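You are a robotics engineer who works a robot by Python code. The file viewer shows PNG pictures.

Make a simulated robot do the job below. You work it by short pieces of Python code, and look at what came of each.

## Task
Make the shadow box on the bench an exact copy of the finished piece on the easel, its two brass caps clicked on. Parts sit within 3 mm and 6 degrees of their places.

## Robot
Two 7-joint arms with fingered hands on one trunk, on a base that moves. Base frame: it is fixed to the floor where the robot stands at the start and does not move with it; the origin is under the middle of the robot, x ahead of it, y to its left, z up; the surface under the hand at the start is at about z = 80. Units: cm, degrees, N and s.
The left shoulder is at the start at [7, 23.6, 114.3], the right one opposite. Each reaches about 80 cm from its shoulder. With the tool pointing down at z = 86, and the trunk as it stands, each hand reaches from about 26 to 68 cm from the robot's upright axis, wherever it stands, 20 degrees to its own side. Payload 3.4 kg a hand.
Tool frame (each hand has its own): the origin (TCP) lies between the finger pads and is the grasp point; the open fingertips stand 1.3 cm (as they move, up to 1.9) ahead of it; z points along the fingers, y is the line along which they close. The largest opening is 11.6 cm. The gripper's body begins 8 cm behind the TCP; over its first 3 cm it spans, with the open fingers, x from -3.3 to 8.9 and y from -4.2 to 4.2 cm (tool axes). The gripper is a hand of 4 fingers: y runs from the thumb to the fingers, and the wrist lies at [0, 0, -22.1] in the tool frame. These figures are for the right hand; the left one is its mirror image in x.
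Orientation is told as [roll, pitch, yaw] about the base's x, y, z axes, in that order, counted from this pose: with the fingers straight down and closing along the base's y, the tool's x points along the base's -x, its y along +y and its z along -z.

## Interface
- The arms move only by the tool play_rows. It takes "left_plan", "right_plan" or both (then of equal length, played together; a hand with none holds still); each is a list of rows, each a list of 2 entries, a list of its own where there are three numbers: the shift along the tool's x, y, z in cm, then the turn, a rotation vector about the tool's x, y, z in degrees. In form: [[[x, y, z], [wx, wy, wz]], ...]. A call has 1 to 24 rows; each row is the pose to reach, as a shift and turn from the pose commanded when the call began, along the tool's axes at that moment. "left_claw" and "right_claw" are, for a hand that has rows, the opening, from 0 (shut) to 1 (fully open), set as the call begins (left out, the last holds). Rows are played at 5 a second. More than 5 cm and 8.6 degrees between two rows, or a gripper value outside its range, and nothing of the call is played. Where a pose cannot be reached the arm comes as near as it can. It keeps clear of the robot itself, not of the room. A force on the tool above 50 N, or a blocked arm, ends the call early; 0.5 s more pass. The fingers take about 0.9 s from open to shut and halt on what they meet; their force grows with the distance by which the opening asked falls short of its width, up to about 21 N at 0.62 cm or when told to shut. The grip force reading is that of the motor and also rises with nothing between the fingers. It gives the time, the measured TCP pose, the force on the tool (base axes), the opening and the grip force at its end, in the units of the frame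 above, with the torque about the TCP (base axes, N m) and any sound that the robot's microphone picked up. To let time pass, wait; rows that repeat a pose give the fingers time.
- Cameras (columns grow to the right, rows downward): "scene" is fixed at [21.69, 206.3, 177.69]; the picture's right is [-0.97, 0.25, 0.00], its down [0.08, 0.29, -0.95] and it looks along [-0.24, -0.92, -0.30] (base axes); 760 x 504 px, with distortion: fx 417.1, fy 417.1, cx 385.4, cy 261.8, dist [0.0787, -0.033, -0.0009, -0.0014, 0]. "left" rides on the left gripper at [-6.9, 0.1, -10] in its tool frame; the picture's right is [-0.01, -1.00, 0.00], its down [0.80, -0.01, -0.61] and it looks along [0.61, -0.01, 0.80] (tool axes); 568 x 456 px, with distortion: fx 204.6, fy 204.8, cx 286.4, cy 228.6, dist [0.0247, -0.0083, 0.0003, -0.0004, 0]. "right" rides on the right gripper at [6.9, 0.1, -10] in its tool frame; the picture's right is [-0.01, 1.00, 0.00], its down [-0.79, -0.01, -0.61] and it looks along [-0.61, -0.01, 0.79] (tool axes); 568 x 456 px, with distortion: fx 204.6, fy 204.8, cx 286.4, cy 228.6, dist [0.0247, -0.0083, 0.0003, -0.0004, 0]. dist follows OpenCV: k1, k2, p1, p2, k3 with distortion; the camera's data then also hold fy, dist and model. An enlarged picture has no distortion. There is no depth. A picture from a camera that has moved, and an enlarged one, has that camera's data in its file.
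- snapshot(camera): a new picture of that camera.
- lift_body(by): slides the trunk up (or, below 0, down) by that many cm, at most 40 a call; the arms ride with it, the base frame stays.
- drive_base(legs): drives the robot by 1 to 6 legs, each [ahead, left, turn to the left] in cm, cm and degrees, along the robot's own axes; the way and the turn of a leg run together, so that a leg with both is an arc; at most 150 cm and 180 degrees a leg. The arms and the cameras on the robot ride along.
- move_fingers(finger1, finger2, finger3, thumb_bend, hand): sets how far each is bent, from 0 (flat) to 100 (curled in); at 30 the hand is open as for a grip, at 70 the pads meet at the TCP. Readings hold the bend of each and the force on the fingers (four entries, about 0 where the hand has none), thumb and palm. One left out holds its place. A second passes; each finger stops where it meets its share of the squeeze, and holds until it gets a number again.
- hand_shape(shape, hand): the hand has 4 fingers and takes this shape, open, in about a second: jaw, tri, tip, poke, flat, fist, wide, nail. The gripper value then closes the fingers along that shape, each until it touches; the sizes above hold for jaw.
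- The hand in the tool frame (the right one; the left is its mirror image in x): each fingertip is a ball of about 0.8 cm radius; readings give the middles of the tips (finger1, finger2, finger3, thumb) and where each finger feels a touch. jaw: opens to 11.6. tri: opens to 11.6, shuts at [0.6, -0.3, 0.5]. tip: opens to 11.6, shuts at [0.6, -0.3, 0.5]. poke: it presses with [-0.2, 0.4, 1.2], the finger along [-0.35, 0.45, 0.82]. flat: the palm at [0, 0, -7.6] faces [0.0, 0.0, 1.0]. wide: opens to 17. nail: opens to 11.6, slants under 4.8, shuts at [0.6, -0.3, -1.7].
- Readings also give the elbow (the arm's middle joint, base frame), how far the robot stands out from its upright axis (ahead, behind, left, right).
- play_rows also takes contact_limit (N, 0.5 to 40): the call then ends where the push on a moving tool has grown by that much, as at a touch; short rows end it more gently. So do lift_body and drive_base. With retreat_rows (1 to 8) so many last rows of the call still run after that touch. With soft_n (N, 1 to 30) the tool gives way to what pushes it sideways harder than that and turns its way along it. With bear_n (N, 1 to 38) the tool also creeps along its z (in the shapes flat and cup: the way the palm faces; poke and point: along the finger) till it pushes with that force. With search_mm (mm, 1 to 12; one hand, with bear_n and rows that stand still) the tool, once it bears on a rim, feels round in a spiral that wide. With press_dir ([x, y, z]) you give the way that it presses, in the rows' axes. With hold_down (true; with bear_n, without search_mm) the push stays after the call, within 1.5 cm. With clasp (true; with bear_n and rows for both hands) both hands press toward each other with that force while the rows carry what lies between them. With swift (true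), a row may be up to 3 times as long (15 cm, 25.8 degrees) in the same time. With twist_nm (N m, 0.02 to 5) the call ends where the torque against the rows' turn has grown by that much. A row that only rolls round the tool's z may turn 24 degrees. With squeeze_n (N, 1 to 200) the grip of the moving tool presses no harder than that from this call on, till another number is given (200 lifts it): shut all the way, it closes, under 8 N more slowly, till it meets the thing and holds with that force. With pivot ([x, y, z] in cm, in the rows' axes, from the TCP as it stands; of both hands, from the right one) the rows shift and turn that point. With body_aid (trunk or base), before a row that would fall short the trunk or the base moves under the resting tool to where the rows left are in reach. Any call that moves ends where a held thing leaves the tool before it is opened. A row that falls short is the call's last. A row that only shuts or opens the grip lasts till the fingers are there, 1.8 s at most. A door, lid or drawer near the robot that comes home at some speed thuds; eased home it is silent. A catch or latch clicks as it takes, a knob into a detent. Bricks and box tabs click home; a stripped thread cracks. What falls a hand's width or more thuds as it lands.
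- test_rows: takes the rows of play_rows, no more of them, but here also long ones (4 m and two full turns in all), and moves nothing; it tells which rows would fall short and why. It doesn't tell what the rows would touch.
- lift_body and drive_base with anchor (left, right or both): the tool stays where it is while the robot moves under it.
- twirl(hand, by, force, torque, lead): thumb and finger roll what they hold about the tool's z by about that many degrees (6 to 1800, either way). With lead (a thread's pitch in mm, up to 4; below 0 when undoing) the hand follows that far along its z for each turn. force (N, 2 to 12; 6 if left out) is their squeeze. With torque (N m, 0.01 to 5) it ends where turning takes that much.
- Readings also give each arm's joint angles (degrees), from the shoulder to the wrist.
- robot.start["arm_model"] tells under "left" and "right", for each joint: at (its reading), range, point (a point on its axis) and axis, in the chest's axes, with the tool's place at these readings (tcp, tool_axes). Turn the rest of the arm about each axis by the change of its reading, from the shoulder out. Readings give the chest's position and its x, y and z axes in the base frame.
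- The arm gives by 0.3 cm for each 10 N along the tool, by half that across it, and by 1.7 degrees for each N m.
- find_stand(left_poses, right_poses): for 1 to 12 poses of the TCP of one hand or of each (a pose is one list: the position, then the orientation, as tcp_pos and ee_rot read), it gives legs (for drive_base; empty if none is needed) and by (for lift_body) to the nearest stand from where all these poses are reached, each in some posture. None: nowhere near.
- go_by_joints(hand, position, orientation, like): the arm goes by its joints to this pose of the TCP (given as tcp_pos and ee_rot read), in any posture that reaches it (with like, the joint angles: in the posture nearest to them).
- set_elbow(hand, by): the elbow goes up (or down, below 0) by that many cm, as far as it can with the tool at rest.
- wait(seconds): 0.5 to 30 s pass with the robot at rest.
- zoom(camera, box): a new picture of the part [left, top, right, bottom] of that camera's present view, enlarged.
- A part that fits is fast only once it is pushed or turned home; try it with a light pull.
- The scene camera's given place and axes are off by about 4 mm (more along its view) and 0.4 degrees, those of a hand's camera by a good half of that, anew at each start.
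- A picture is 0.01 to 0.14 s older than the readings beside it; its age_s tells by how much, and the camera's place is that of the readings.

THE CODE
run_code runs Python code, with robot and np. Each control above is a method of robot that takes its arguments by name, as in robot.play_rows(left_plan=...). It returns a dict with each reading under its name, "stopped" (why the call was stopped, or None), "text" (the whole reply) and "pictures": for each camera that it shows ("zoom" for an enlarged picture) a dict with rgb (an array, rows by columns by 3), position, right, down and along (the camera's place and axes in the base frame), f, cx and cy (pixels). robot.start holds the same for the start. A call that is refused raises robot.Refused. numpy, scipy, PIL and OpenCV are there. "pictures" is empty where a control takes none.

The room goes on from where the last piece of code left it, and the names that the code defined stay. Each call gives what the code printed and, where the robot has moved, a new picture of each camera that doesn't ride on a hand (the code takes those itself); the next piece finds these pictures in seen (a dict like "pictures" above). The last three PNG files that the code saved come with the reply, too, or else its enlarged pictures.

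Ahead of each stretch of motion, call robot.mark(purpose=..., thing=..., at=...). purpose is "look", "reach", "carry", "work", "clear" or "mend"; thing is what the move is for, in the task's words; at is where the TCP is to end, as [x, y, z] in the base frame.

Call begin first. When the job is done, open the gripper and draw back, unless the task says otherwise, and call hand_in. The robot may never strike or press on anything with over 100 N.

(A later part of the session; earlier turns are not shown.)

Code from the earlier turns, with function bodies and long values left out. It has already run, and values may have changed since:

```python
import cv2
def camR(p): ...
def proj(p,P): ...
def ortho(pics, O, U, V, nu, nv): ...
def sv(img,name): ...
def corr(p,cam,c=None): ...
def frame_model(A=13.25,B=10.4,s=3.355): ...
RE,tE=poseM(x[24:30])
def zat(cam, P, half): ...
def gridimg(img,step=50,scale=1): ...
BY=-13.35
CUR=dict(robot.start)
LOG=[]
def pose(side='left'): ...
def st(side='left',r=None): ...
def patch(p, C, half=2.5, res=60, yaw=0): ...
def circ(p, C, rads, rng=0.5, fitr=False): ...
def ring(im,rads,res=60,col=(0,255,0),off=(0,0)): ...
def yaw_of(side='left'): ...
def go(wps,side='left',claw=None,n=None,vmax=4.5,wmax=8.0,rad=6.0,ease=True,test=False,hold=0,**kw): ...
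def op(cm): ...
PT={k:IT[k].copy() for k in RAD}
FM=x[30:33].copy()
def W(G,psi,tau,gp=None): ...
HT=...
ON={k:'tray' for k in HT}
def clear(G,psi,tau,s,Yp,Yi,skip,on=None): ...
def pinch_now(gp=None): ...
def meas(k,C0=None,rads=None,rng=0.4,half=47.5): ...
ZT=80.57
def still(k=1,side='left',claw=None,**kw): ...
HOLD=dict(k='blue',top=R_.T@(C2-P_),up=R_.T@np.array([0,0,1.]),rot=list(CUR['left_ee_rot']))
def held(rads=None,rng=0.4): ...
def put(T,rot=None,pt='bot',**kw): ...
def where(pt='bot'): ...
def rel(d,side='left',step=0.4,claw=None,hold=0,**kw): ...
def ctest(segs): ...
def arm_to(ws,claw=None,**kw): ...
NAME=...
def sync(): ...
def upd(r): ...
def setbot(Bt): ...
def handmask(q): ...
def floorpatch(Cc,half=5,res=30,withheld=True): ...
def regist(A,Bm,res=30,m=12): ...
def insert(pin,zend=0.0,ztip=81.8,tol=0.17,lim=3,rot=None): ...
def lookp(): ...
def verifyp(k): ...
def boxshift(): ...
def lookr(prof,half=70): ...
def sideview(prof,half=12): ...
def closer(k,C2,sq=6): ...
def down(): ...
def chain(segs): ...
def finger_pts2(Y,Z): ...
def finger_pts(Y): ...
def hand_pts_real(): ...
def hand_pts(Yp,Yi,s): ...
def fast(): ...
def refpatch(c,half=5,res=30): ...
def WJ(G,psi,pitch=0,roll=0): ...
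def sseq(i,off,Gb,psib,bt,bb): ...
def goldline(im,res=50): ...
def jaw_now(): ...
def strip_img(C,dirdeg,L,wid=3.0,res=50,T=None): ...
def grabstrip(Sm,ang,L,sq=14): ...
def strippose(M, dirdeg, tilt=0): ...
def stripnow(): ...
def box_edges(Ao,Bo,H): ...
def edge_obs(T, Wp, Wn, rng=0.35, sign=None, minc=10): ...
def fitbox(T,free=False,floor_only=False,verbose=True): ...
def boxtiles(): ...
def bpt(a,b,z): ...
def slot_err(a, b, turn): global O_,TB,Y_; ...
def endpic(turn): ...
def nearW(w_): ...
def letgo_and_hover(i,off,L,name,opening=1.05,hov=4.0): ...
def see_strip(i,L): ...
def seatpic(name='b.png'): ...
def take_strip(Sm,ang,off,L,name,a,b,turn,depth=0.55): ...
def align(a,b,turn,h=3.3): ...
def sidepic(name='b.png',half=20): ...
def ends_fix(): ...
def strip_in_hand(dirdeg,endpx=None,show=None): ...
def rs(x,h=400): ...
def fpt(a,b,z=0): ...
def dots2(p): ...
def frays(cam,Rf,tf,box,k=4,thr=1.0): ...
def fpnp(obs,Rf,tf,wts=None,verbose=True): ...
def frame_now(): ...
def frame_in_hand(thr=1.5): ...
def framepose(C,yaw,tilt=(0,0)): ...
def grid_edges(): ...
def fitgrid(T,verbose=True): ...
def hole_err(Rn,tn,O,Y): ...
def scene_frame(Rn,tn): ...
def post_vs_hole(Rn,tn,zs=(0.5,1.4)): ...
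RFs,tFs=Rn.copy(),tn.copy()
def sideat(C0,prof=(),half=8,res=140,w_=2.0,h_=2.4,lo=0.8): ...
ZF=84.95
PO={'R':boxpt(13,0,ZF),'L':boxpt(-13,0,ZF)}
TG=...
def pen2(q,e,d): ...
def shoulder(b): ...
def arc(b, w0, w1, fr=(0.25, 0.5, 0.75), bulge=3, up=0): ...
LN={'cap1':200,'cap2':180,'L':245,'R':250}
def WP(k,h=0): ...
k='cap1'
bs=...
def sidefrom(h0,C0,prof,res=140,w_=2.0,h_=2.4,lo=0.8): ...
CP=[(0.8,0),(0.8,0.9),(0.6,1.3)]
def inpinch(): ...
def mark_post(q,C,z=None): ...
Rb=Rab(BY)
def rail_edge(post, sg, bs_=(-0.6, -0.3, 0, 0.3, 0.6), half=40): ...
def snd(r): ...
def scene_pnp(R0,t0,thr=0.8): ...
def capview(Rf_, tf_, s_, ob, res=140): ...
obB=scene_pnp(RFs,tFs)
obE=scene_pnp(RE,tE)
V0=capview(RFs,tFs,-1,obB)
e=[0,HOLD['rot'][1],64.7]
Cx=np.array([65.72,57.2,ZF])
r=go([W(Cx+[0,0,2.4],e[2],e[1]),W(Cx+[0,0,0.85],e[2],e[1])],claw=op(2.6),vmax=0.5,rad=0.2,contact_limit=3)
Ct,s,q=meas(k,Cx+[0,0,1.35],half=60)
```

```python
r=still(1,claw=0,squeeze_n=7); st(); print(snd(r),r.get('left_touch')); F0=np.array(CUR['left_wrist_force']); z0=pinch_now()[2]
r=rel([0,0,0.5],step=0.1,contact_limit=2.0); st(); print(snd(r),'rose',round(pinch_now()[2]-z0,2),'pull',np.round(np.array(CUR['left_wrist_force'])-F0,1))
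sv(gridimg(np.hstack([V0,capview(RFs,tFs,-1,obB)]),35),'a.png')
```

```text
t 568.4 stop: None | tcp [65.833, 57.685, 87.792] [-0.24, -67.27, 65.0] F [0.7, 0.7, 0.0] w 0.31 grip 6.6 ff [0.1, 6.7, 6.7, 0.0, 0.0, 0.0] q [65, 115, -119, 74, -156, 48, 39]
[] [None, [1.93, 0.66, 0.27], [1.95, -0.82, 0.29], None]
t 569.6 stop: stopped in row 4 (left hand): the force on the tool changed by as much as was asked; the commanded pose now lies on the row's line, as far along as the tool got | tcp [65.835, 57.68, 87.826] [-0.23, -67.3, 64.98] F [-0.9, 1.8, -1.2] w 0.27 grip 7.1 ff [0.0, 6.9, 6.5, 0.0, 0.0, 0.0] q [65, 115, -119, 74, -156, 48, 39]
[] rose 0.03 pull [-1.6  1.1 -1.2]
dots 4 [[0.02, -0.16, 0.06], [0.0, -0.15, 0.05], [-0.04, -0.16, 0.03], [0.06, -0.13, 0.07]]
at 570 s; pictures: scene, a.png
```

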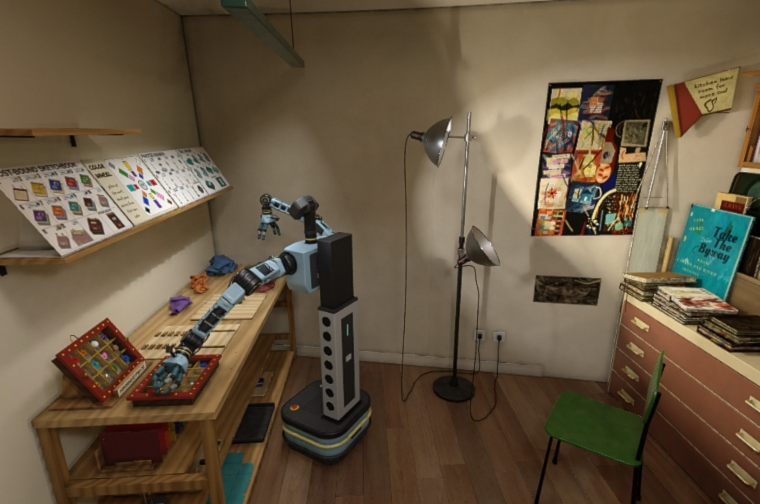

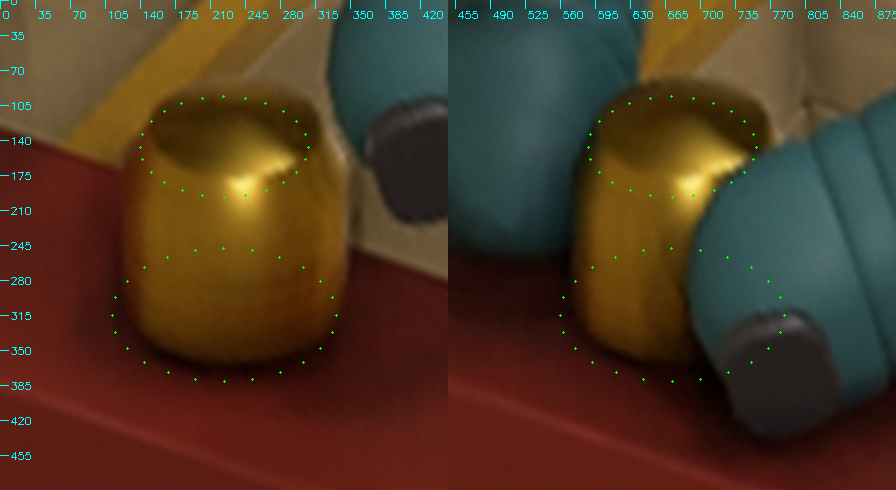

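```python
r=rel([0,0,0.25],step=0.125,hold=3,contact_limit=4.0); st(); print(snd(r),'rose',round(pinch_now()[2]-z0,2),'mean force',r.get('left_mean force'))
sv(gridimg(np.hstack([V0,capview(RFs,tFs,-1,obB)]),35),'a.png'); seatpic()
```

```text
t 570.8 stop: None | tcp [65.978, 57.635, 87.969] [-0.29, -67.33, 65.08] F [-0.5, 0.3, -5.5] w 0.27 grip 6.5 ff [0.0, 6.9, 6.3, 0.1, 0.0, 0.1] q [65, 115, -118, 74, -156, 48, 39]
[] rose 0.18 mean force [-0.65, 0.56, -4.68]
dots 4 [[0.02, -0.16, 0.06], [0.0, -0.15, 0.05], [-0.04, -0.16, 0.03], [0.06, -0.13, 0.07]]
at 571 s; pictures: scene, a.png, b.png
```

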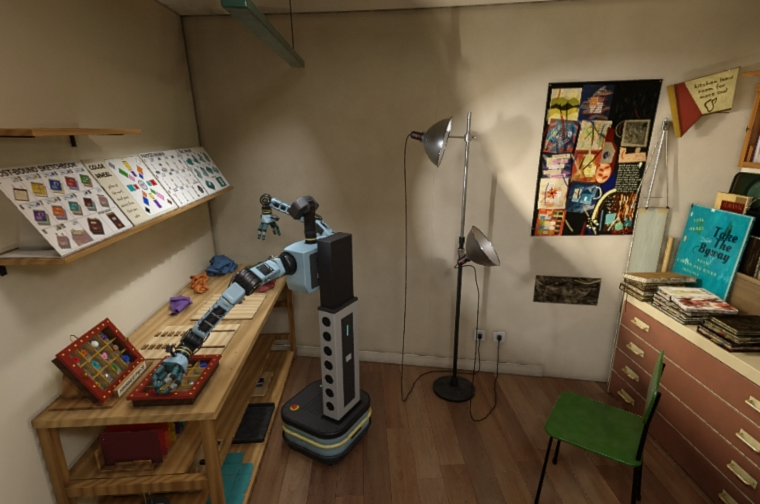

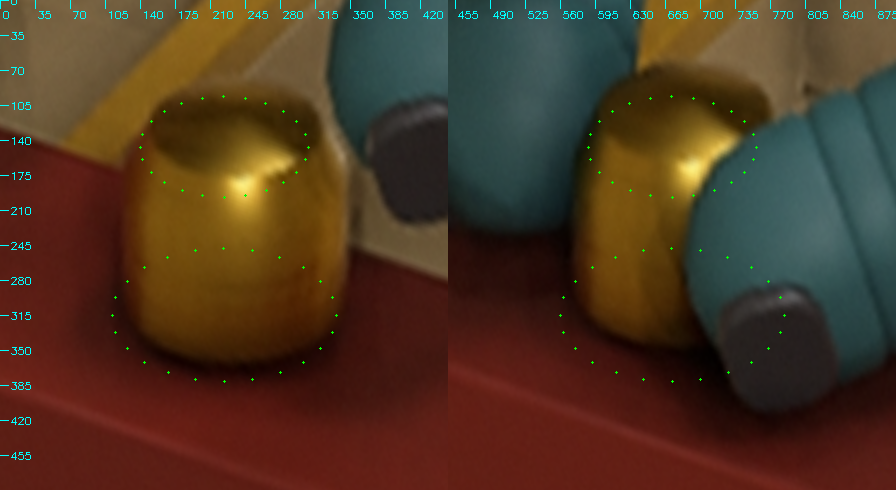

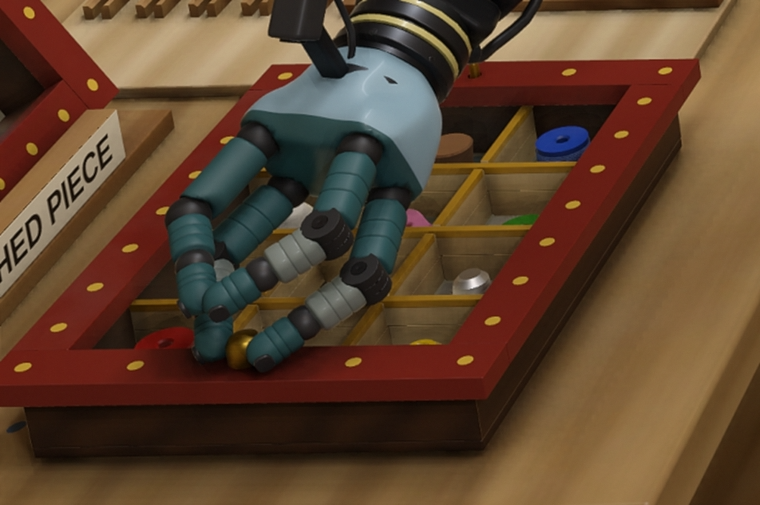

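```python
robot.mark(purpose='clear',thing=NAME['cap1'],at=(np.array(CUR['left_tcp_pos'])+[0,0,6]).round(1).tolist())
r=rel([0,0,-0.3],step=0.15); st(); print(snd(r))
r=still(1,claw=op(2.8)); st(); print(snd(r)); ON['cap1']='post'
k='cap2'; tau=67.5; HT['cap1']=HT['cap2']=1.3; TG[k]=np.array([*PT[k][:2],ZT+0.68])
for ln in (170,180,190): print(ln,clear(TG[k],ln+180,-tau,1,2.3,2.3,k,on={'black':'tray','tealbead':'tray'}))
e=list(CUR['left_ee_rot']); G=pinch_now(); w0=W(G+[0,0,3],e[2],e[1]); w1=W(G+[0.5,-1,7],e[2]-1,e[1]+4)
ws=[w0,w1]+arc(bs,w1,W(TG[k]+[0,0,10],LN[k]+180,-tau+8),bulge=-6)+[W(TG[k]+[0,0,8],LN[k]+180,-tau+2),WP(k,4.5)]
t,info=ctest([(bs,w_) for w_ in ws+[WP(k)]]); print(t); [print(np.round(w_).astype(int).tolist(),i) for w_,i in zip(ws+[WP(k)],info)]
if t.startswith('every'):
    robot.mark(purpose='reach',thing=NAME[k],at=np.round(WP(k)[:3],1).tolist())
    r=arm_to(ws,rad=5); st()
    C,s,q=meas(k); print('seen',np.round(C,2),np.round(C-PT[k],2),round(s,1)); sv(ring(patch(q,C,3,60,0),[0.6,0.8],60),'a.png'); sv(robot.snapshot(camera='left')['pictures']['left']['rgb'],'b.png')
seatpic('c.png')
```

```text
t 571.5 stop: None | tcp [65.815, 57.572, 87.734] [-0.34, -67.46, 65.07] F [1.4, 2.5, -2.0] w 0.3 grip 6.8 ff [0.0, 6.9, 7.3, 0.0, 0.0, 0.1] q [65, 115, -118, 74, -156, 48, 39]
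[]
t 572.5 stop: None | tcp [65.75, 57.525, 87.814] [-0.44, -67.29, 65.24] F [-0.1, 0.7, 0.6] w 2.8 grip 0.0 ff [0.1, 0.0, 0.0, 0.0, 0.0, 0.1] q [65, 115, -118, 74, -156, 48, 39]
[]
170 (0.68, 'black')
180 (0.93, 'black')
190 (1.07, 'black')
every row is in reach
[66, 58, 91, 65, 0, -67] (0, [51, 116, -108, 77, -151, 48, 40])
[66, 57, 95, 64, 0, -63] (-1, [39, 122, -96, 81, -140, 43, 31])
[78, 29, 94, 48, 0, -62] (-16, [30, 106, -60, 95, -145, 72, 24])
[76, 2, 94, 32, 0, -61] (-16, [42, 71, -49, 101, -164, 99, 8])
[65, -21, 94, 16, 0, -60] (-16, [69, 41, -80, 96, -163, 111, 15])
[44, -38, 91, 360, 0, -66] (-16, [81, 0, -104, 81, -149, 115, 33])
[44, -38, 88, 360, 0, -68] (0, [84, -6, -116, 77, -140, 110, 42])
[44, -38, 83, 360, 0, -68] (0, [82, -10, -124, 70, -136, 104, 46])
t 580.0 stop: None | tcp [43.597, -37.955, 87.768] [-0.98, -67.66, 0.83] F [0.2, 0.2, 0.4] w 2.8 grip 0.1 ff [0.0, 0.0, 0.0, 0.0, 0.1, 0.2] q [90, -8, -123, 79, -131, 107, 48]
seen [ 43.38 -37.98  81.89] [-0.05 -0.02  0.  ] 7.9
at 580 s; pictures: scene, a.png, b.png, c.png
```

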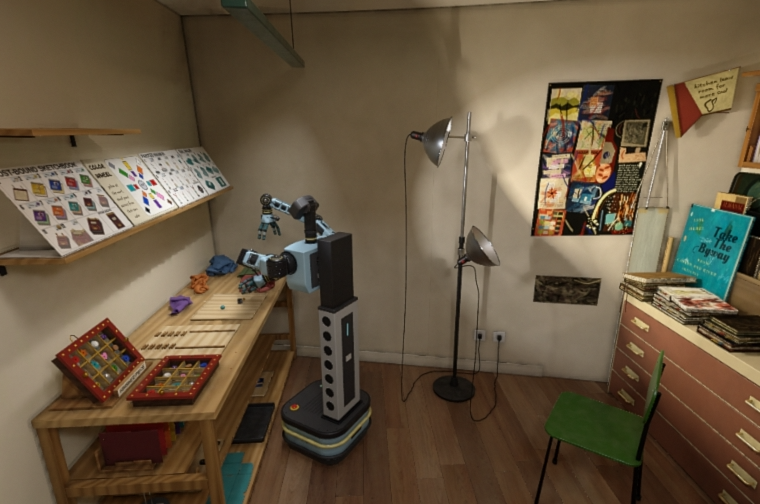

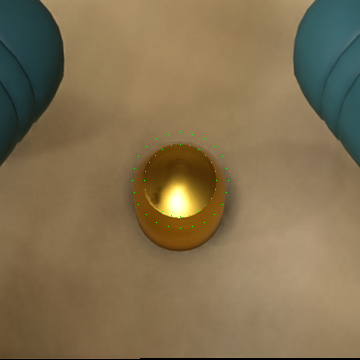

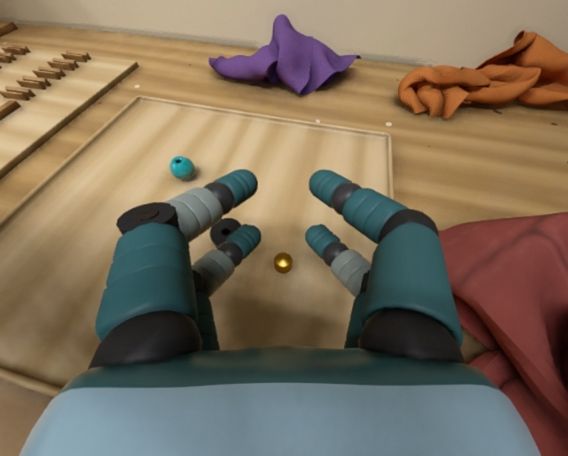

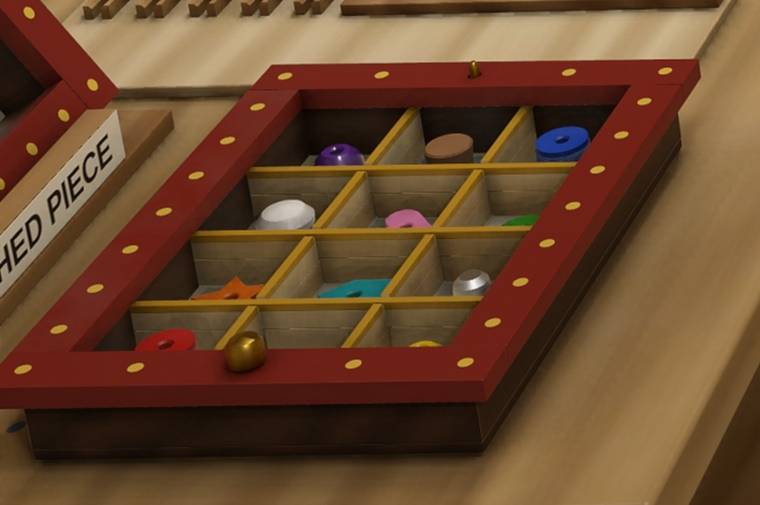

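```python
e=list(CUR['left_ee_rot']); ld=np.array([np.cos(np.radians(e[2])),np.sin(np.radians(e[2])),0]); G=np.array([C[0],C[1],ZT+0.5])+ld*0.08
r=go([W(G+[0,0,0.6],e[2],-tau)],vmax=1.5,contact_limit=3,claw=op(2.5)); st()
C2,s,q=meas(k,C,half=60); d=pinch_now()-C2; print('pinch - cap (along lean, across)',round(d@ld,2),round(d@np.cross([0,0,1],ld),2),'height',round(pinch_now()[2]-ZT,2))
if not CUR['stopped'] and np.linalg.norm(d[:2])<0.4:
    cor=-(d-ld*0.08)*0.8; cor[2]=ZT+0.45-pinch_now()[2]
    r=rel(cor,step=0.15,contact_limit=5); st(); print(r.get('left_touch'))
    C2,s,q=meas(k,C2,half=60); d=pinch_now()-C2; print('pinch - cap (along lean, across)',round(d@ld,2),round(d@np.cross([0,0,1],ld),2),'height',round(pinch_now()[2]-ZT,2))
q=zat('left',C2,30); im=patch(q,C2,2,150,yaw_of()); sv(gridimg(im,50),'a.png'); sv(sideat(C2-[0,0,1.3],CP,w_=3,h_=3,lo=1.2,res=110),'b.png')
```

```text
t 582.1 stop: None | tcp [43.737, -37.973, 83.641] [0.13, -67.26, 0.38] F [-0.9, 0.4, -0.4] w 2.33 grip 0.1 ff [0.0, 0.0, 0.1, 0.0, 0.0, 0.0] q [84, -10, -126, 72, -133, 104, 48]
pinch - cap (along lean, across) 0.12 -0.04 height 1.13
t 583.8 stop: stopped in row 5 (left hand): the force on the tool changed by as much as was asked; the commanded pose now lies on the row's line, as far along as the tool got | tcp [43.773, -37.968, 83.354] [0.1, -67.64, 0.47] F [0.2, 1.0, 2.7] w 2.31 grip 0.0 ff [0.0, 1.4, 1.1, 0.1, 0.1, 0.0] q [84, -11, -126, 71, -133, 104, 48]
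[None, [2.23, 2.2, 1.4], [2.39, -2.21, 1.26], None]
pinch - cap (along lean, across) 0.05 -0.04 height 0.84
at 584 s; pictures: scene, a.png, b.png
```

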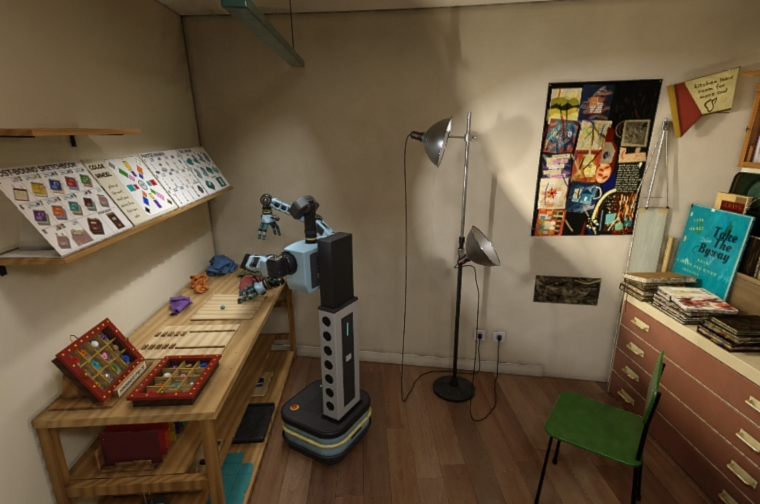

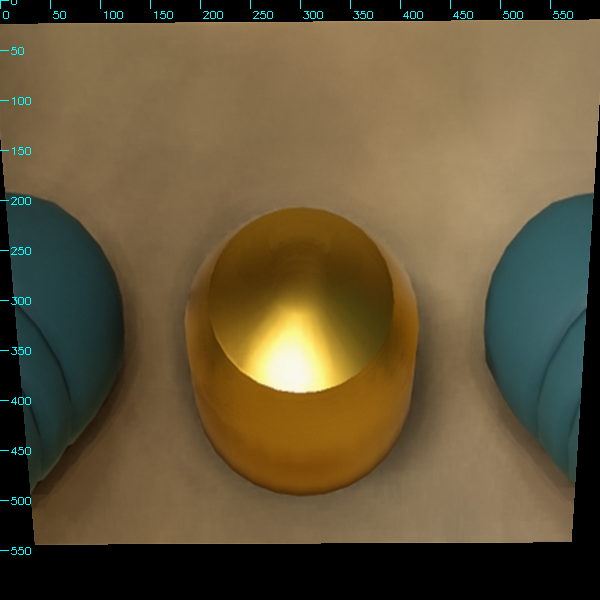

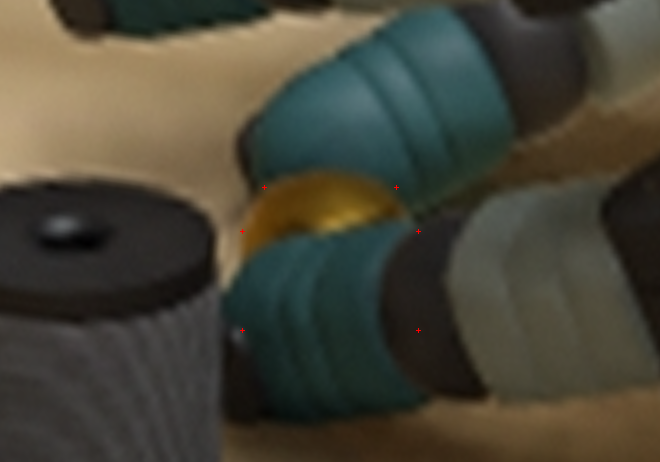

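```python
r=still(1,claw=0,squeeze_n=7); st()
dz=pinch_now()[2]-ZT-0.68; C2=C2+[0,0,dz]; C2,s,q=meas(k,C2,half=60)
q=closer(k,C2,sq=10); print(CUR['left_touch'])
A0=inpinch(); S0=sideat(where(),CP,res=110); print(np.round(pinch_now()-where(),2))
robot.mark(purpose='carry',thing=NAME[k],at=np.round(WP('R')[:3],1).tolist())
e=list(CUR['left_ee_rot']); G=pinch_now()
go([W(G+[0.0,0,4.5],e[2]+1,e[1])],vmax=1.5); st(); print(CUR['left_touch'],CUR['left_fingertips'])
A1=inpinch(); S1=sideat(where(),CP,res=110); sv(gridimg(np.hstack([A0,A1]),50),'a.png'); sv(np.hstack([S0,S1]),'b.png')
```

```text
t 585.5 stop: None | tcp [43.772, -38.001, 83.223] [-0.01, -67.63, 0.62] F [0.9, -0.6, 3.3] w 0.02 grip 7.1 ff [0.1, 7.8, 10.5, 0.0, 0.0, 0.1] q [84, -11, -126, 71, -133, 104, 48]
t 586.1 stop: None | tcp [43.761, -37.975, 83.223] [-0.09, -67.62, 0.7] F [-0.3, -1.1, 1.9] w 0.04 grip 10.4 ff [0.0, 11.6, 12.4, 0.1, 0.0, 0.0] q [84, -11, -126, 71, -133, 104, 49]
[[-1.92, 0.61, 0.44], [1.88, 1.29, 0.54], [1.91, -1.29, 0.51], [-1.88, -0.34, 0.38]]
moved by [-0.02  0.    0.  ]
[None, [1.89, 0.75, 0.6], [2.02, -0.9, 0.69], None]
[0.24 0.01 0.66]
t 587.6 stop: None | tcp [43.8, -38.107, 87.701] [0.02, -67.34, 1.66] F [-1.1, 0.2, -1.4] w 0.06 grip 10.3 ff [0.0, 10.7, 10.7, 0.1, 0.0, 0.0] q [90, -9, -123, 77, -130, 108, 47]
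[None, [1.95, 0.8, 0.39], [1.94, -0.84, 0.47], None] [[-1.92, 0.61, 0.44], [1.88, 1.29, 0.54], [1.91, -1.29, 0.51], [-1.88, -0.34, 0.38]]
at 588 s; pictures: scene, a.png, b.png
```

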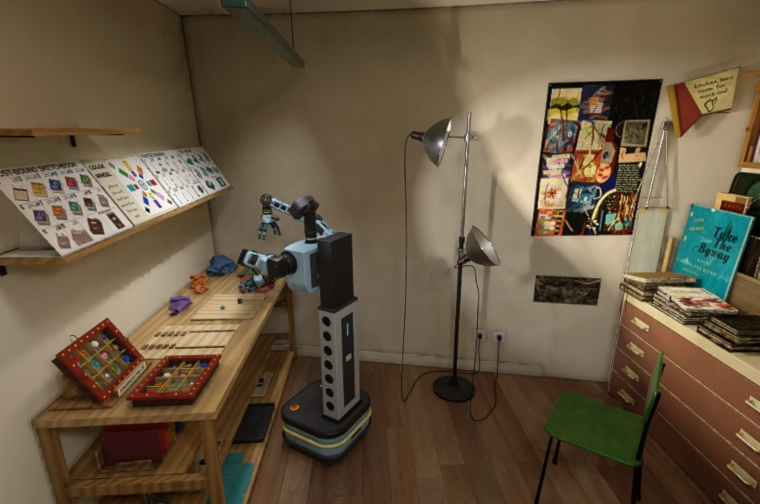

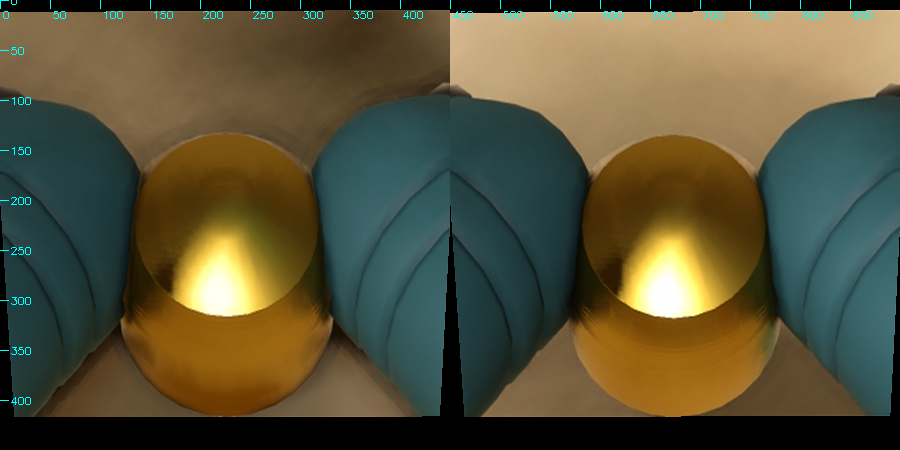

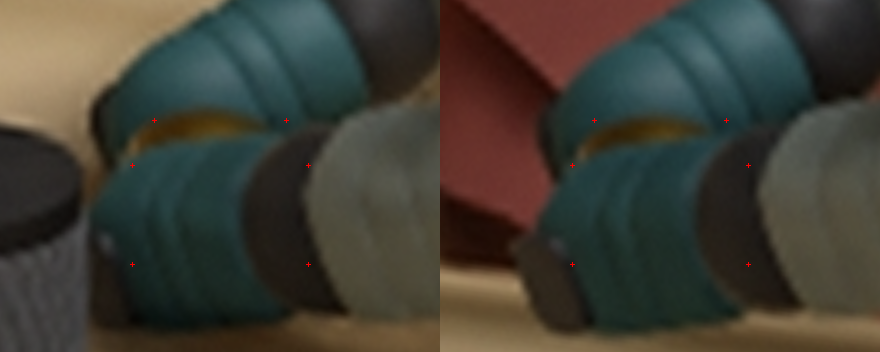

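```python
tau=-HOLD['rot'][1]; e=list(CUR['left_ee_rot']); G=pinch_now(); w0=W(G+[2.5,1.5,3.5],e[2]+3,-tau+5)
hgt=pinch_now()[2]-where()[2]; yR=np.radians(LN['R']+180); TG['R']=PO['R']+[0,0,hgt]+0.24*np.array([np.cos(yR),np.sin(yR),0])
mid=arc(bs,w0,W(TG['R']+[0,0,6.5],LN['R']+180,-tau+6),bulge=-1)
ws=[w0]+mid+[W(TG['R']+[0,0,5.5],LN['R']+180,-tau+1),WP('R',3.5)]
t,info=ctest([(bs,w_) for w_ in ws+[WP('R')]]); print(t); [print(np.round(w_).astype(int).tolist(),i) for w_,i in zip(ws+[WP('R')],info)]
if t.startswith('every'):
    r=arm_to(ws,rad=6,vmax=4.0); st(); print(CUR['left_touch'])
    A1=inpinch(); sv(gridimg(np.hstack([A0,A1]),50),'c.png')
    Ct,dC,s,q=held(); print('cap top',np.round(Ct,2),'shift',np.round(dC,2)); setbot(Ct-[0,0,1.3]); Cb=where()
    q=zat('left',[Cb[0],Cb[1],ZF+0.4],24); Hh,sc,rr=circ(q,[Cb[0],Cb[1],ZF],[0.36],0.6,fitr=True); print('hole',np.round(Hh,2),rr,'cap bottom',np.round(Cb,2))
    im=patch(q,[Cb[0],Cb[1],ZF+0.78],1.5,160,yaw_of()); im2=patch(q,[Cb[0],Cb[1],ZF],1.5,160,yaw_of())
    for i_ in(im,im2): cv2.drawMarker(i_,(240,240),(0,255,0),cv2.MARKER_CROSS,20,1)
    sv(gridimg(np.hstack([im,im2]),40),'a.png')
    S=sideat([Cb[0],Cb[1],ZF],[(0.235,0),(0.235,0.5),(0.11,0.78)]+[(r_,z+Cb[2]-ZF) for r_,z in CP],res=110,w_=2.5,h_=5.8,lo=1); sv(gridimg(S,55),'b.png')
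```

```text
every row is in reach
[46, -37, 91, 5, 0, -63] (3, [97, -3, -121, 81, -122, 104, 45])
[62, -22, 92, 21, 0, -62] (16, [105, 25, -131, 95, -123, 100, 48])
[69, -3, 93, 37, 0, -62] (16, [113, 56, -139, 107, -132, 102, 45])
[68, 16, 93, 54, 0, -62] (16, [113, 94, -131, 116, -152, 109, 30])
[60, 32, 93, 430, 0, -67] (16, [86, 119, -111, 123, -158, 107, 33])
[60, 32, 91, 430, 0, -68] (0, [66, 113, -101, 121, -151, 103, 45])
[60, 32, 88, 430, 0, -68] (0, [50, 108, -95, 117, -148, 99, 54])
t 593.5 stop: None | tcp [59.51, 32.459, 91.465] [-0.58, -67.72, 70.74] F [-0.6, -0.8, -0.2] w 0.06 grip 10.0 ff [0.0, 10.5, 10.5, 0.0, 0.0, 0.0] q [59, 115, -96, 122, -149, 101, 47]
[None, [1.87, 0.77, 0.51], [1.94, -0.75, 0.38], None]
cap top [59.32 31.92 90.16] shift [-0.03 -0.07  0.  ]
hole [59.64 31.82 84.95] 1.0100000000000002 cap bottom [59.32 31.92 88.86]
at 593 s; pictures: scene, c.png, a.png, b.png
```

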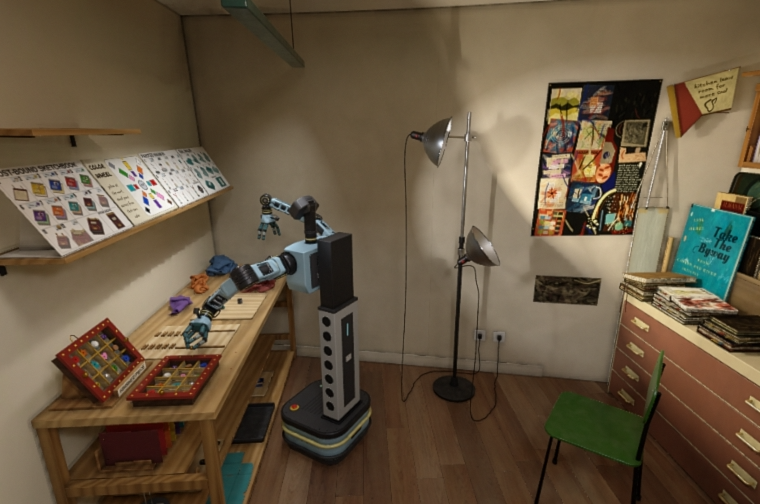

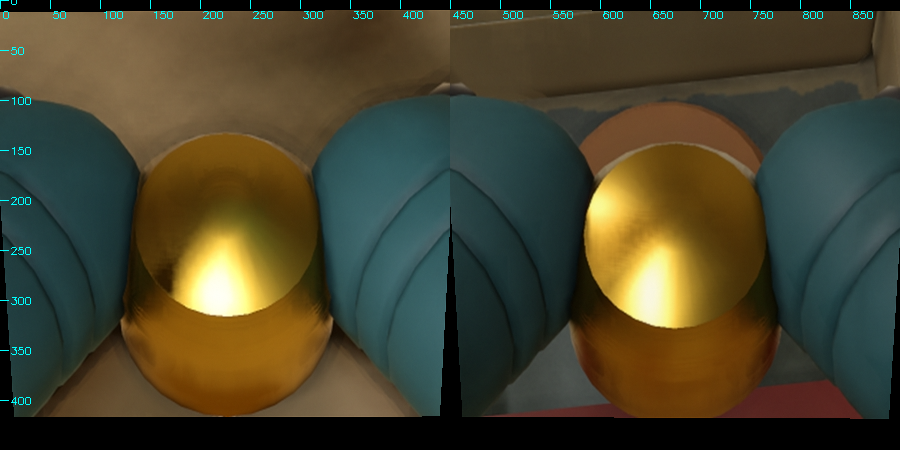

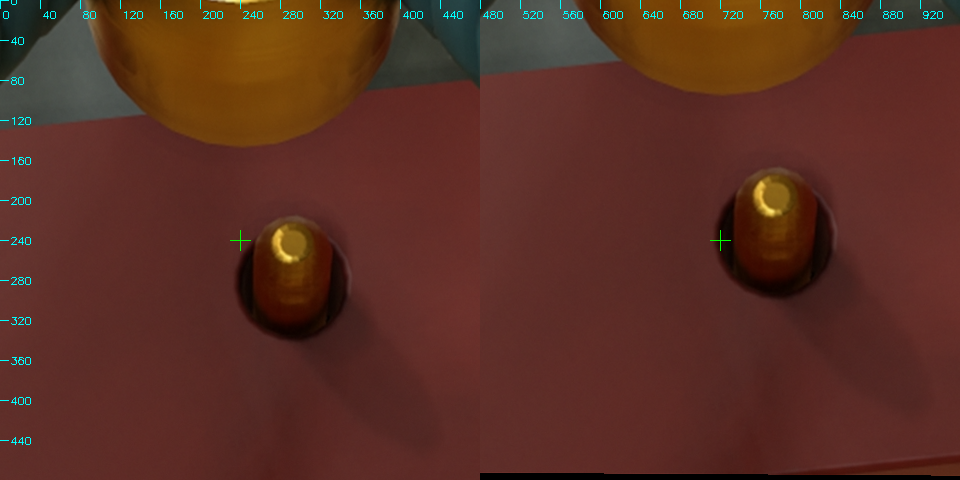

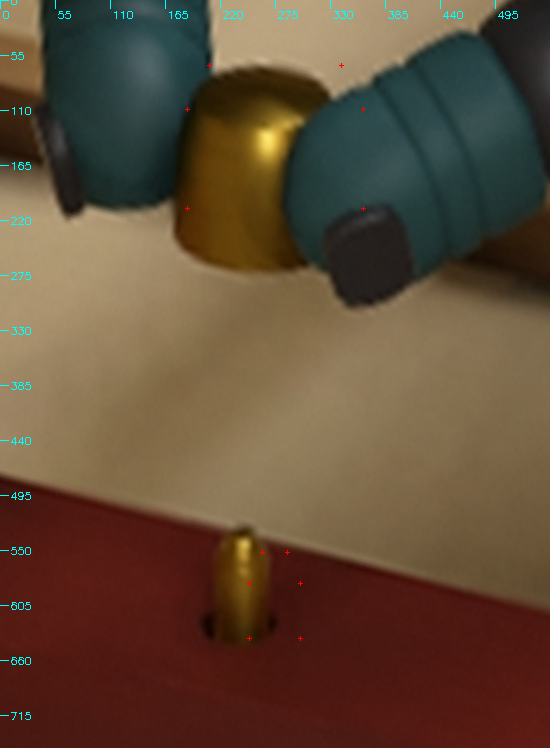

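```python
def tri2(rs):
    A=np.zeros((3,3)); b=np.zeros(3)
    for o,p in rs:
        d=(p-o)/np.linalg.norm(p-o); M=np.eye(3)-np.outer(d,d); A+=M; b+=M@o
    X=np.linalg.solve(A,b); return X,[np.round(np.cross(X-o,(p-o)/np.linalg.norm(p-o)),2) for o,p in rs]
yw=np.radians(yaw_of()); fw=np.array([np.cos(yw),np.sin(yw),0]); rg=np.array([np.sin(yw),-np.cos(yw),0])
oL=q['position']; oS=zat('scene',Cb,8)['position']; d=np.array([Cb[0],Cb[1],0])-[oS[0],oS[1],0]; d/=np.linalg.norm(d); rt=np.array([d[1],-d[0],0]); B0=np.array([Cb[0],Cb[1],ZF])
def spx(u,v): return B0+rt*(u/110-2.5)+[0,0,5.8-v/110]
Xc,e1=tri2([(oL,Ct),(oS,spx(263,102))]); Xp,e2=tri2([(oL,B0+[0,0,0.78]+rg*51/160-fw*3/160),(oS,spx(243,534))])
print(np.round(Xc,2),e1,np.round(Xp,2),e2); D=Xp-Xc; print('post tip - cap top: fw',round(D@fw,2),'rg',round(D@rg,2),'z',round(D[2],2))
sv(np.zeros((8,8,3),np.uint8),'a.png')
```

```text
[59.39 32.06 89.88] [array([-0.  ,  0.01,  0.01]), array([-0.  , -0.01,  0.01])] [59.63 31.78 85.79] [array([-0.  ,  0.02,  0.01]), array([-0.  , -0.01,  0.02])]
post tip - cap top: fw -0.18 rg 0.32 z -4.09
at 593 s; pictures: a.png
```

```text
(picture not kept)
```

```python
Cb=where(); tgt=Cb+rg*0.27-fw*0.12+[0,0,-2.45]; post=np.array([tgt[0],tgt[1],ZF])
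put(tgt,rot=[-0.3,HOLD['rot'][1],yaw_of()],vmax=1.2,contact_limit=2.5); st()
Ct,dC,s,q=held(); setbot(Ct-[0,0,1.3]); Cb=where(); print('cap bottom - aim',np.round(Cb-tgt,2),'fw',round((Cb-tgt)@fw,2),'rg',round((Cb-tgt)@rg,2),'slip',np.round(dC,2),'top',np.round(Ct,2))
B0=np.array([Cb[0],Cb[1],ZF]); q=zat('left',B0,40); im=patch(q,B0,2.5,100,BY+90); cv2.drawMarker(im,(250,250),(0,255,0),cv2.MARKER_CROSS,20,1); sv(gridimg(im,50),'a.png'); print('camera over',np.round((q['position']-B0)@Rb,2))
S=sideat(B0,[(0.235,0),(0.235,0.5),(0.11,0.78)]+[(r_,z+Cb[2]-ZF) for r_,z in CP],res=140,w_=2,h_=3.3,lo=0.8); sv(gridimg(S,35),'b.png')
```

```text
t 595.0 stop: None | tcp [59.811, 32.235, 88.854] [0.05, -67.81, 70.11] F [-0.2, -0.6, 0.0] w 0.06 grip 9.7 ff [0.1, 10.5, 10.5, 0.0, 0.0, 0.0] q [57, 111, -98, 119, -150, 100, 51]
cap bottom - aim [ 0.08 -0.02 -0.16] fw 0.01 rg 0.08 slip [-0.  0.  0.] top [59.61 31.7  87.54]
camera over [ 5.92 -0.57 13.82]
at 595 s; pictures: scene, a.png, b.png
```

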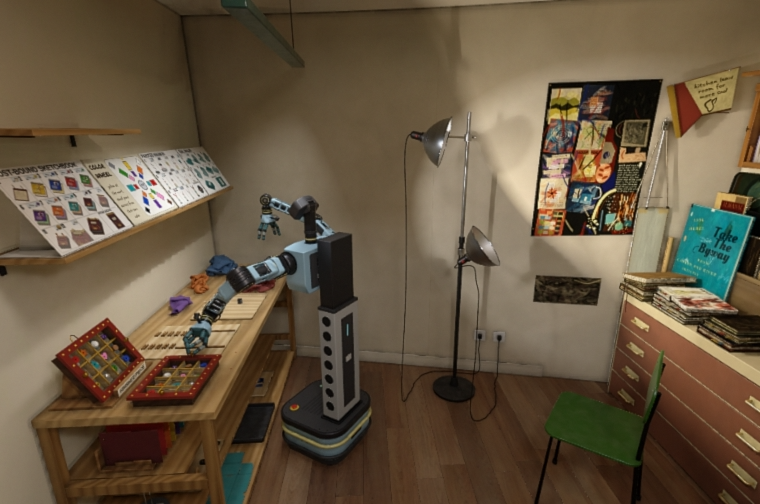

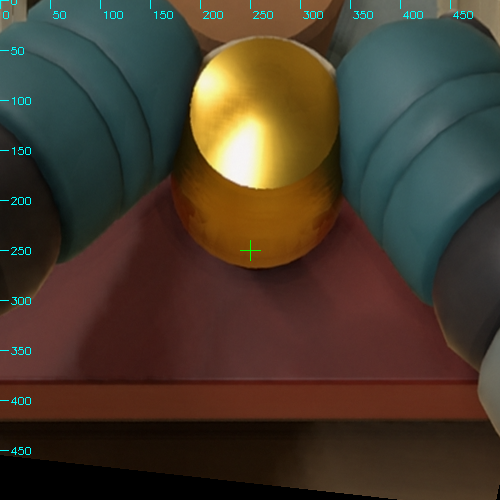

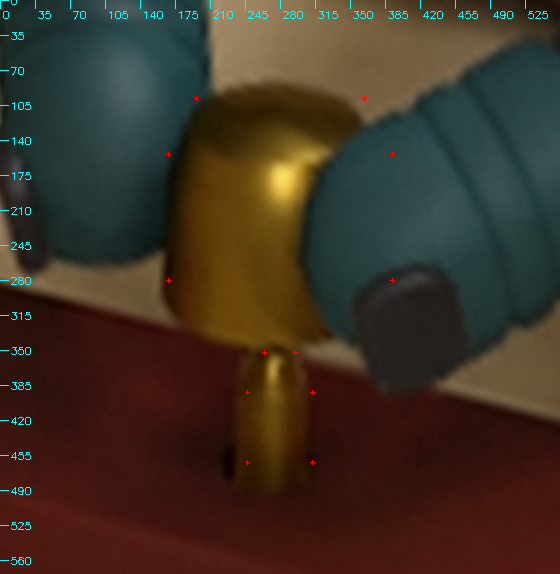

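```python
z0=where()[2]
r=rel([0,0,-1.4],step=0.16,contact_limit=4); st(); print(r.get('left_touch'),snd(r))
Ct,dC,s,q=held(); setbot(Ct-[0,0,1.3]); Cb=where(); print('went down',round(z0-Cb[2],2),'cap bottom - post',np.round(Cb-post,2),'slip',np.round(dC,2))
V1=capview(RFs,tFs,1,obB); sv(gridimg(V1,35),'b.png')
```

```text
t 597.6 stop: stopped in row 9 (left hand): the force on the tool changed by as much as was asked; the commanded pose now lies on the row's line, as far along as the tool got | tcp [59.761, 32.242, 87.748] [-0.07, -67.76, 70.17] F [0.4, 0.6, 2.4] w 0.06 grip 10.2 ff [0.0, 10.9, 10.7, 0.0, 0.0, 0.0] q [56, 109, -99, 117, -150, 99, 52]
[None, [1.9, 0.75, 0.4], [1.95, -0.76, 0.33], None] []
went down 1.11 cap bottom - post [0.04 0.03 0.19] slip [0.02 0.05 0.  ]
dots 2 [[0.03, -0.15, 0.05], [-0.04, -0.15, 0.02]]
at 598 s; pictures: scene, b.png
```

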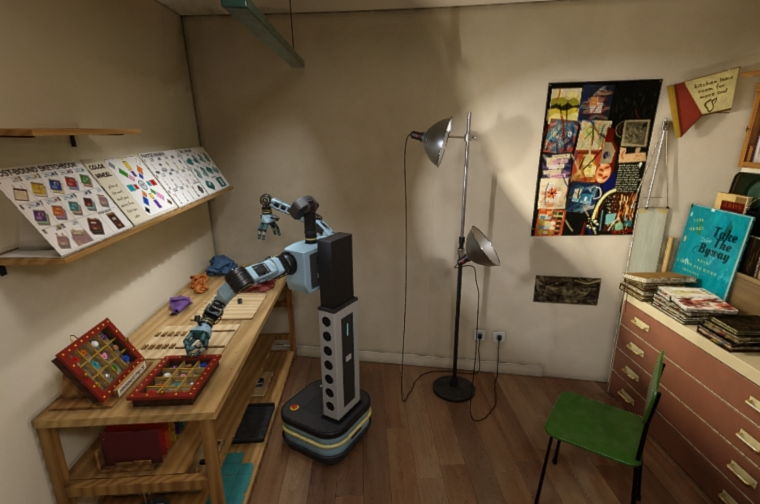

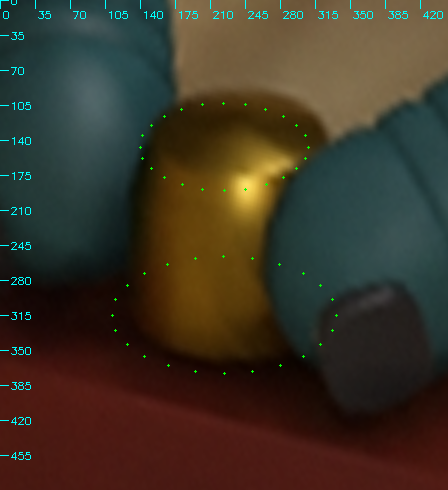

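```python
robot.mark(purpose='work',thing=NAME[k],at=(np.array(CUR['left_tcp_pos'])-[0,0,0.2]).round(1).tolist())
r=rel([0,0,-0.8],step=0.1,contact_limit=14,squeeze_n=14); st(); print(r.get('left_touch'),snd(r))
if not snd(r):
    r=upd(robot.wait(seconds=0.6)); st(); print(snd(r),r.get('left_mean force'))
sv(gridimg(np.hstack([V1,capview(RFs,tFs,1,obB)]),35),'b.png')
```

```text
t 599.6 stop: stopped in row 8 (left hand): the force on the tool changed by as much as was asked; the commanded pose now lies on the row's line, as far along as the tool got | tcp [59.791, 32.329, 87.657] [-0.61, -68.26, 70.8] F [0.8, 0.2, 4.8] w 0.05 grip 13.5 ff [0.0, 14.1, 15.0, 0.0, 0.0, 0.0] q [56, 109, -99, 117, -150, 100, 53]
[None, [1.92, 0.66, 0.48], [1.92, -0.81, 0.39], None] []
t 600.2 stop: None | tcp [59.786, 32.345, 87.674] [-0.85, -67.89, 71.1] F [0.1, 1.2, 6.7] w 0.05 grip 13.8 ff [0.1, 14.7, 14.9, 0.1, 0.1, 0.1] q [56, 109, -99, 117, -150, 99, 53]
[] [0.73, 0.89, 5.55]
dots 2 [[0.03, -0.15, 0.05], [-0.04, -0.15, 0.02]]
at 600 s; pictures: scene, b.png
```

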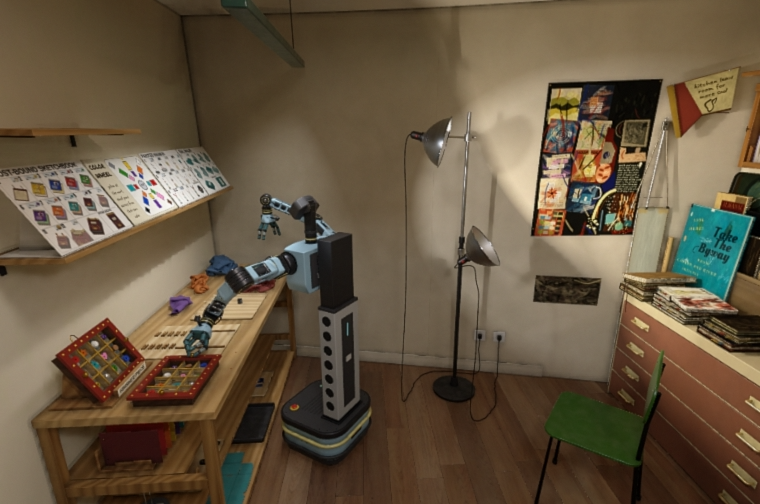

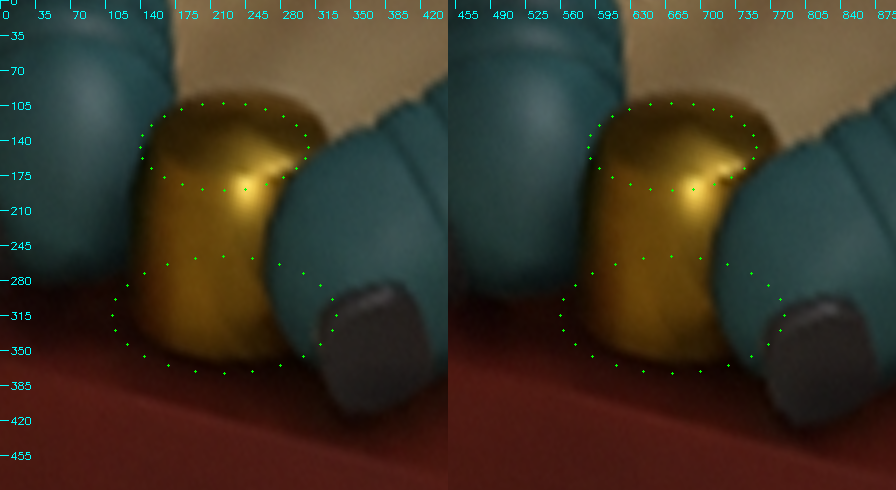

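```python
P,R=pose(); r=still(6,bear_n=12,press_dir=(R.T@np.array([0,0,-1.])).round(4).tolist()); st(); print(r.get('left_touch'),snd(r),r.get('left_mean force'))
sv(gridimg(np.hstack([V1,capview(RFs,tFs,1,obB)]),35),'b.png')
```

```text
t 601.5 stop: None | tcp [59.828, 32.316, 87.585] [-0.83, -67.9, 71.06] F [2.0, 1.5, 11.7] w 0.05 grip 14.4 ff [0.0, 18.6, 16.1, 0.0, 0.1, 0.0] q [56, 109, -99, 117, -150, 99, 53]
[None, [2.01, 0.88, 0.58], [1.92, -0.8, 0.54], None] [] [1.29, 1.84, 9.49]
dots 2 [[0.03, -0.15, 0.05], [-0.04, -0.15, 0.02]]
at 602 s; pictures: scene, b.png
```

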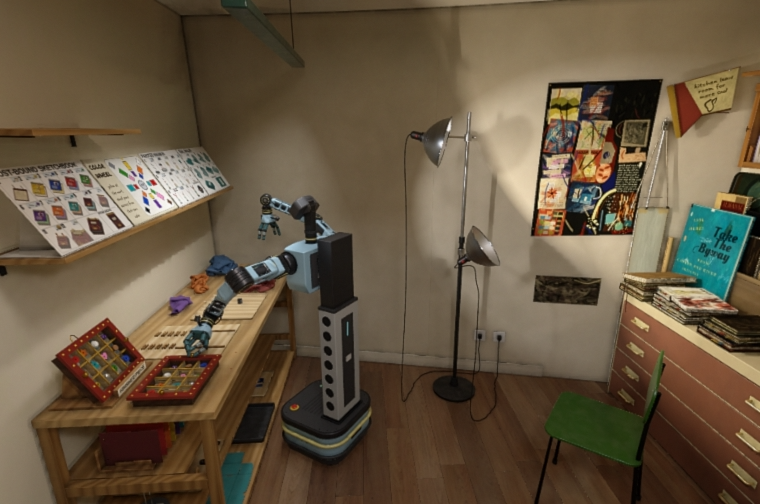

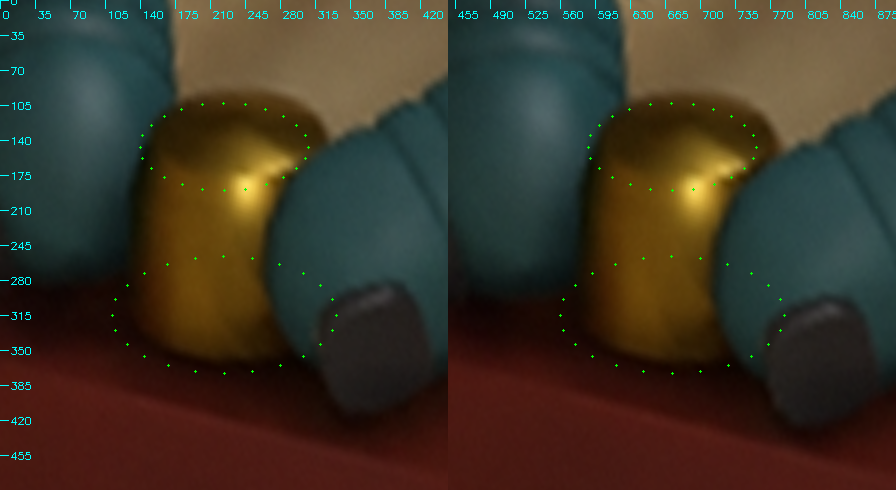

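```python
r=still(1,claw=op(2.3)); st(); print(snd(r))
Ct,s,q=meas(k,post+[0,0,1.35],half=60); print('cap top',np.round(Ct,2),s,'pinch - top',np.round(pinch_now()-Ct,2))
sv(gridimg(np.hstack([V1,capview(RFs,tFs,1,obB)]),35),'b.png'); sv(ring(patch(q,Ct,3,60,yaw_of()),[0.6,0.8],60),'a.png')
```

```text
t 604.0 stop: None | tcp [59.734, 32.264, 87.758] [-0.82, -68.0, 71.03] F [-0.4, -0.8, -0.2] w 2.31 grip 0.1 ff [0.1, 0.1, 0.0, 0.0, 0.0, 0.0] q [56, 109, -99, 117, -150, 99, 53]
['heard: snap']
cap top [59.58 31.84 86.3 ] 9.550359 pinch - top [ 0.08  0.19 -0.49]
dots 2 [[0.03, -0.15, 0.05], [-0.04, -0.15, 0.02]]
at 604 s; pictures: scene, b.png, a.png
```

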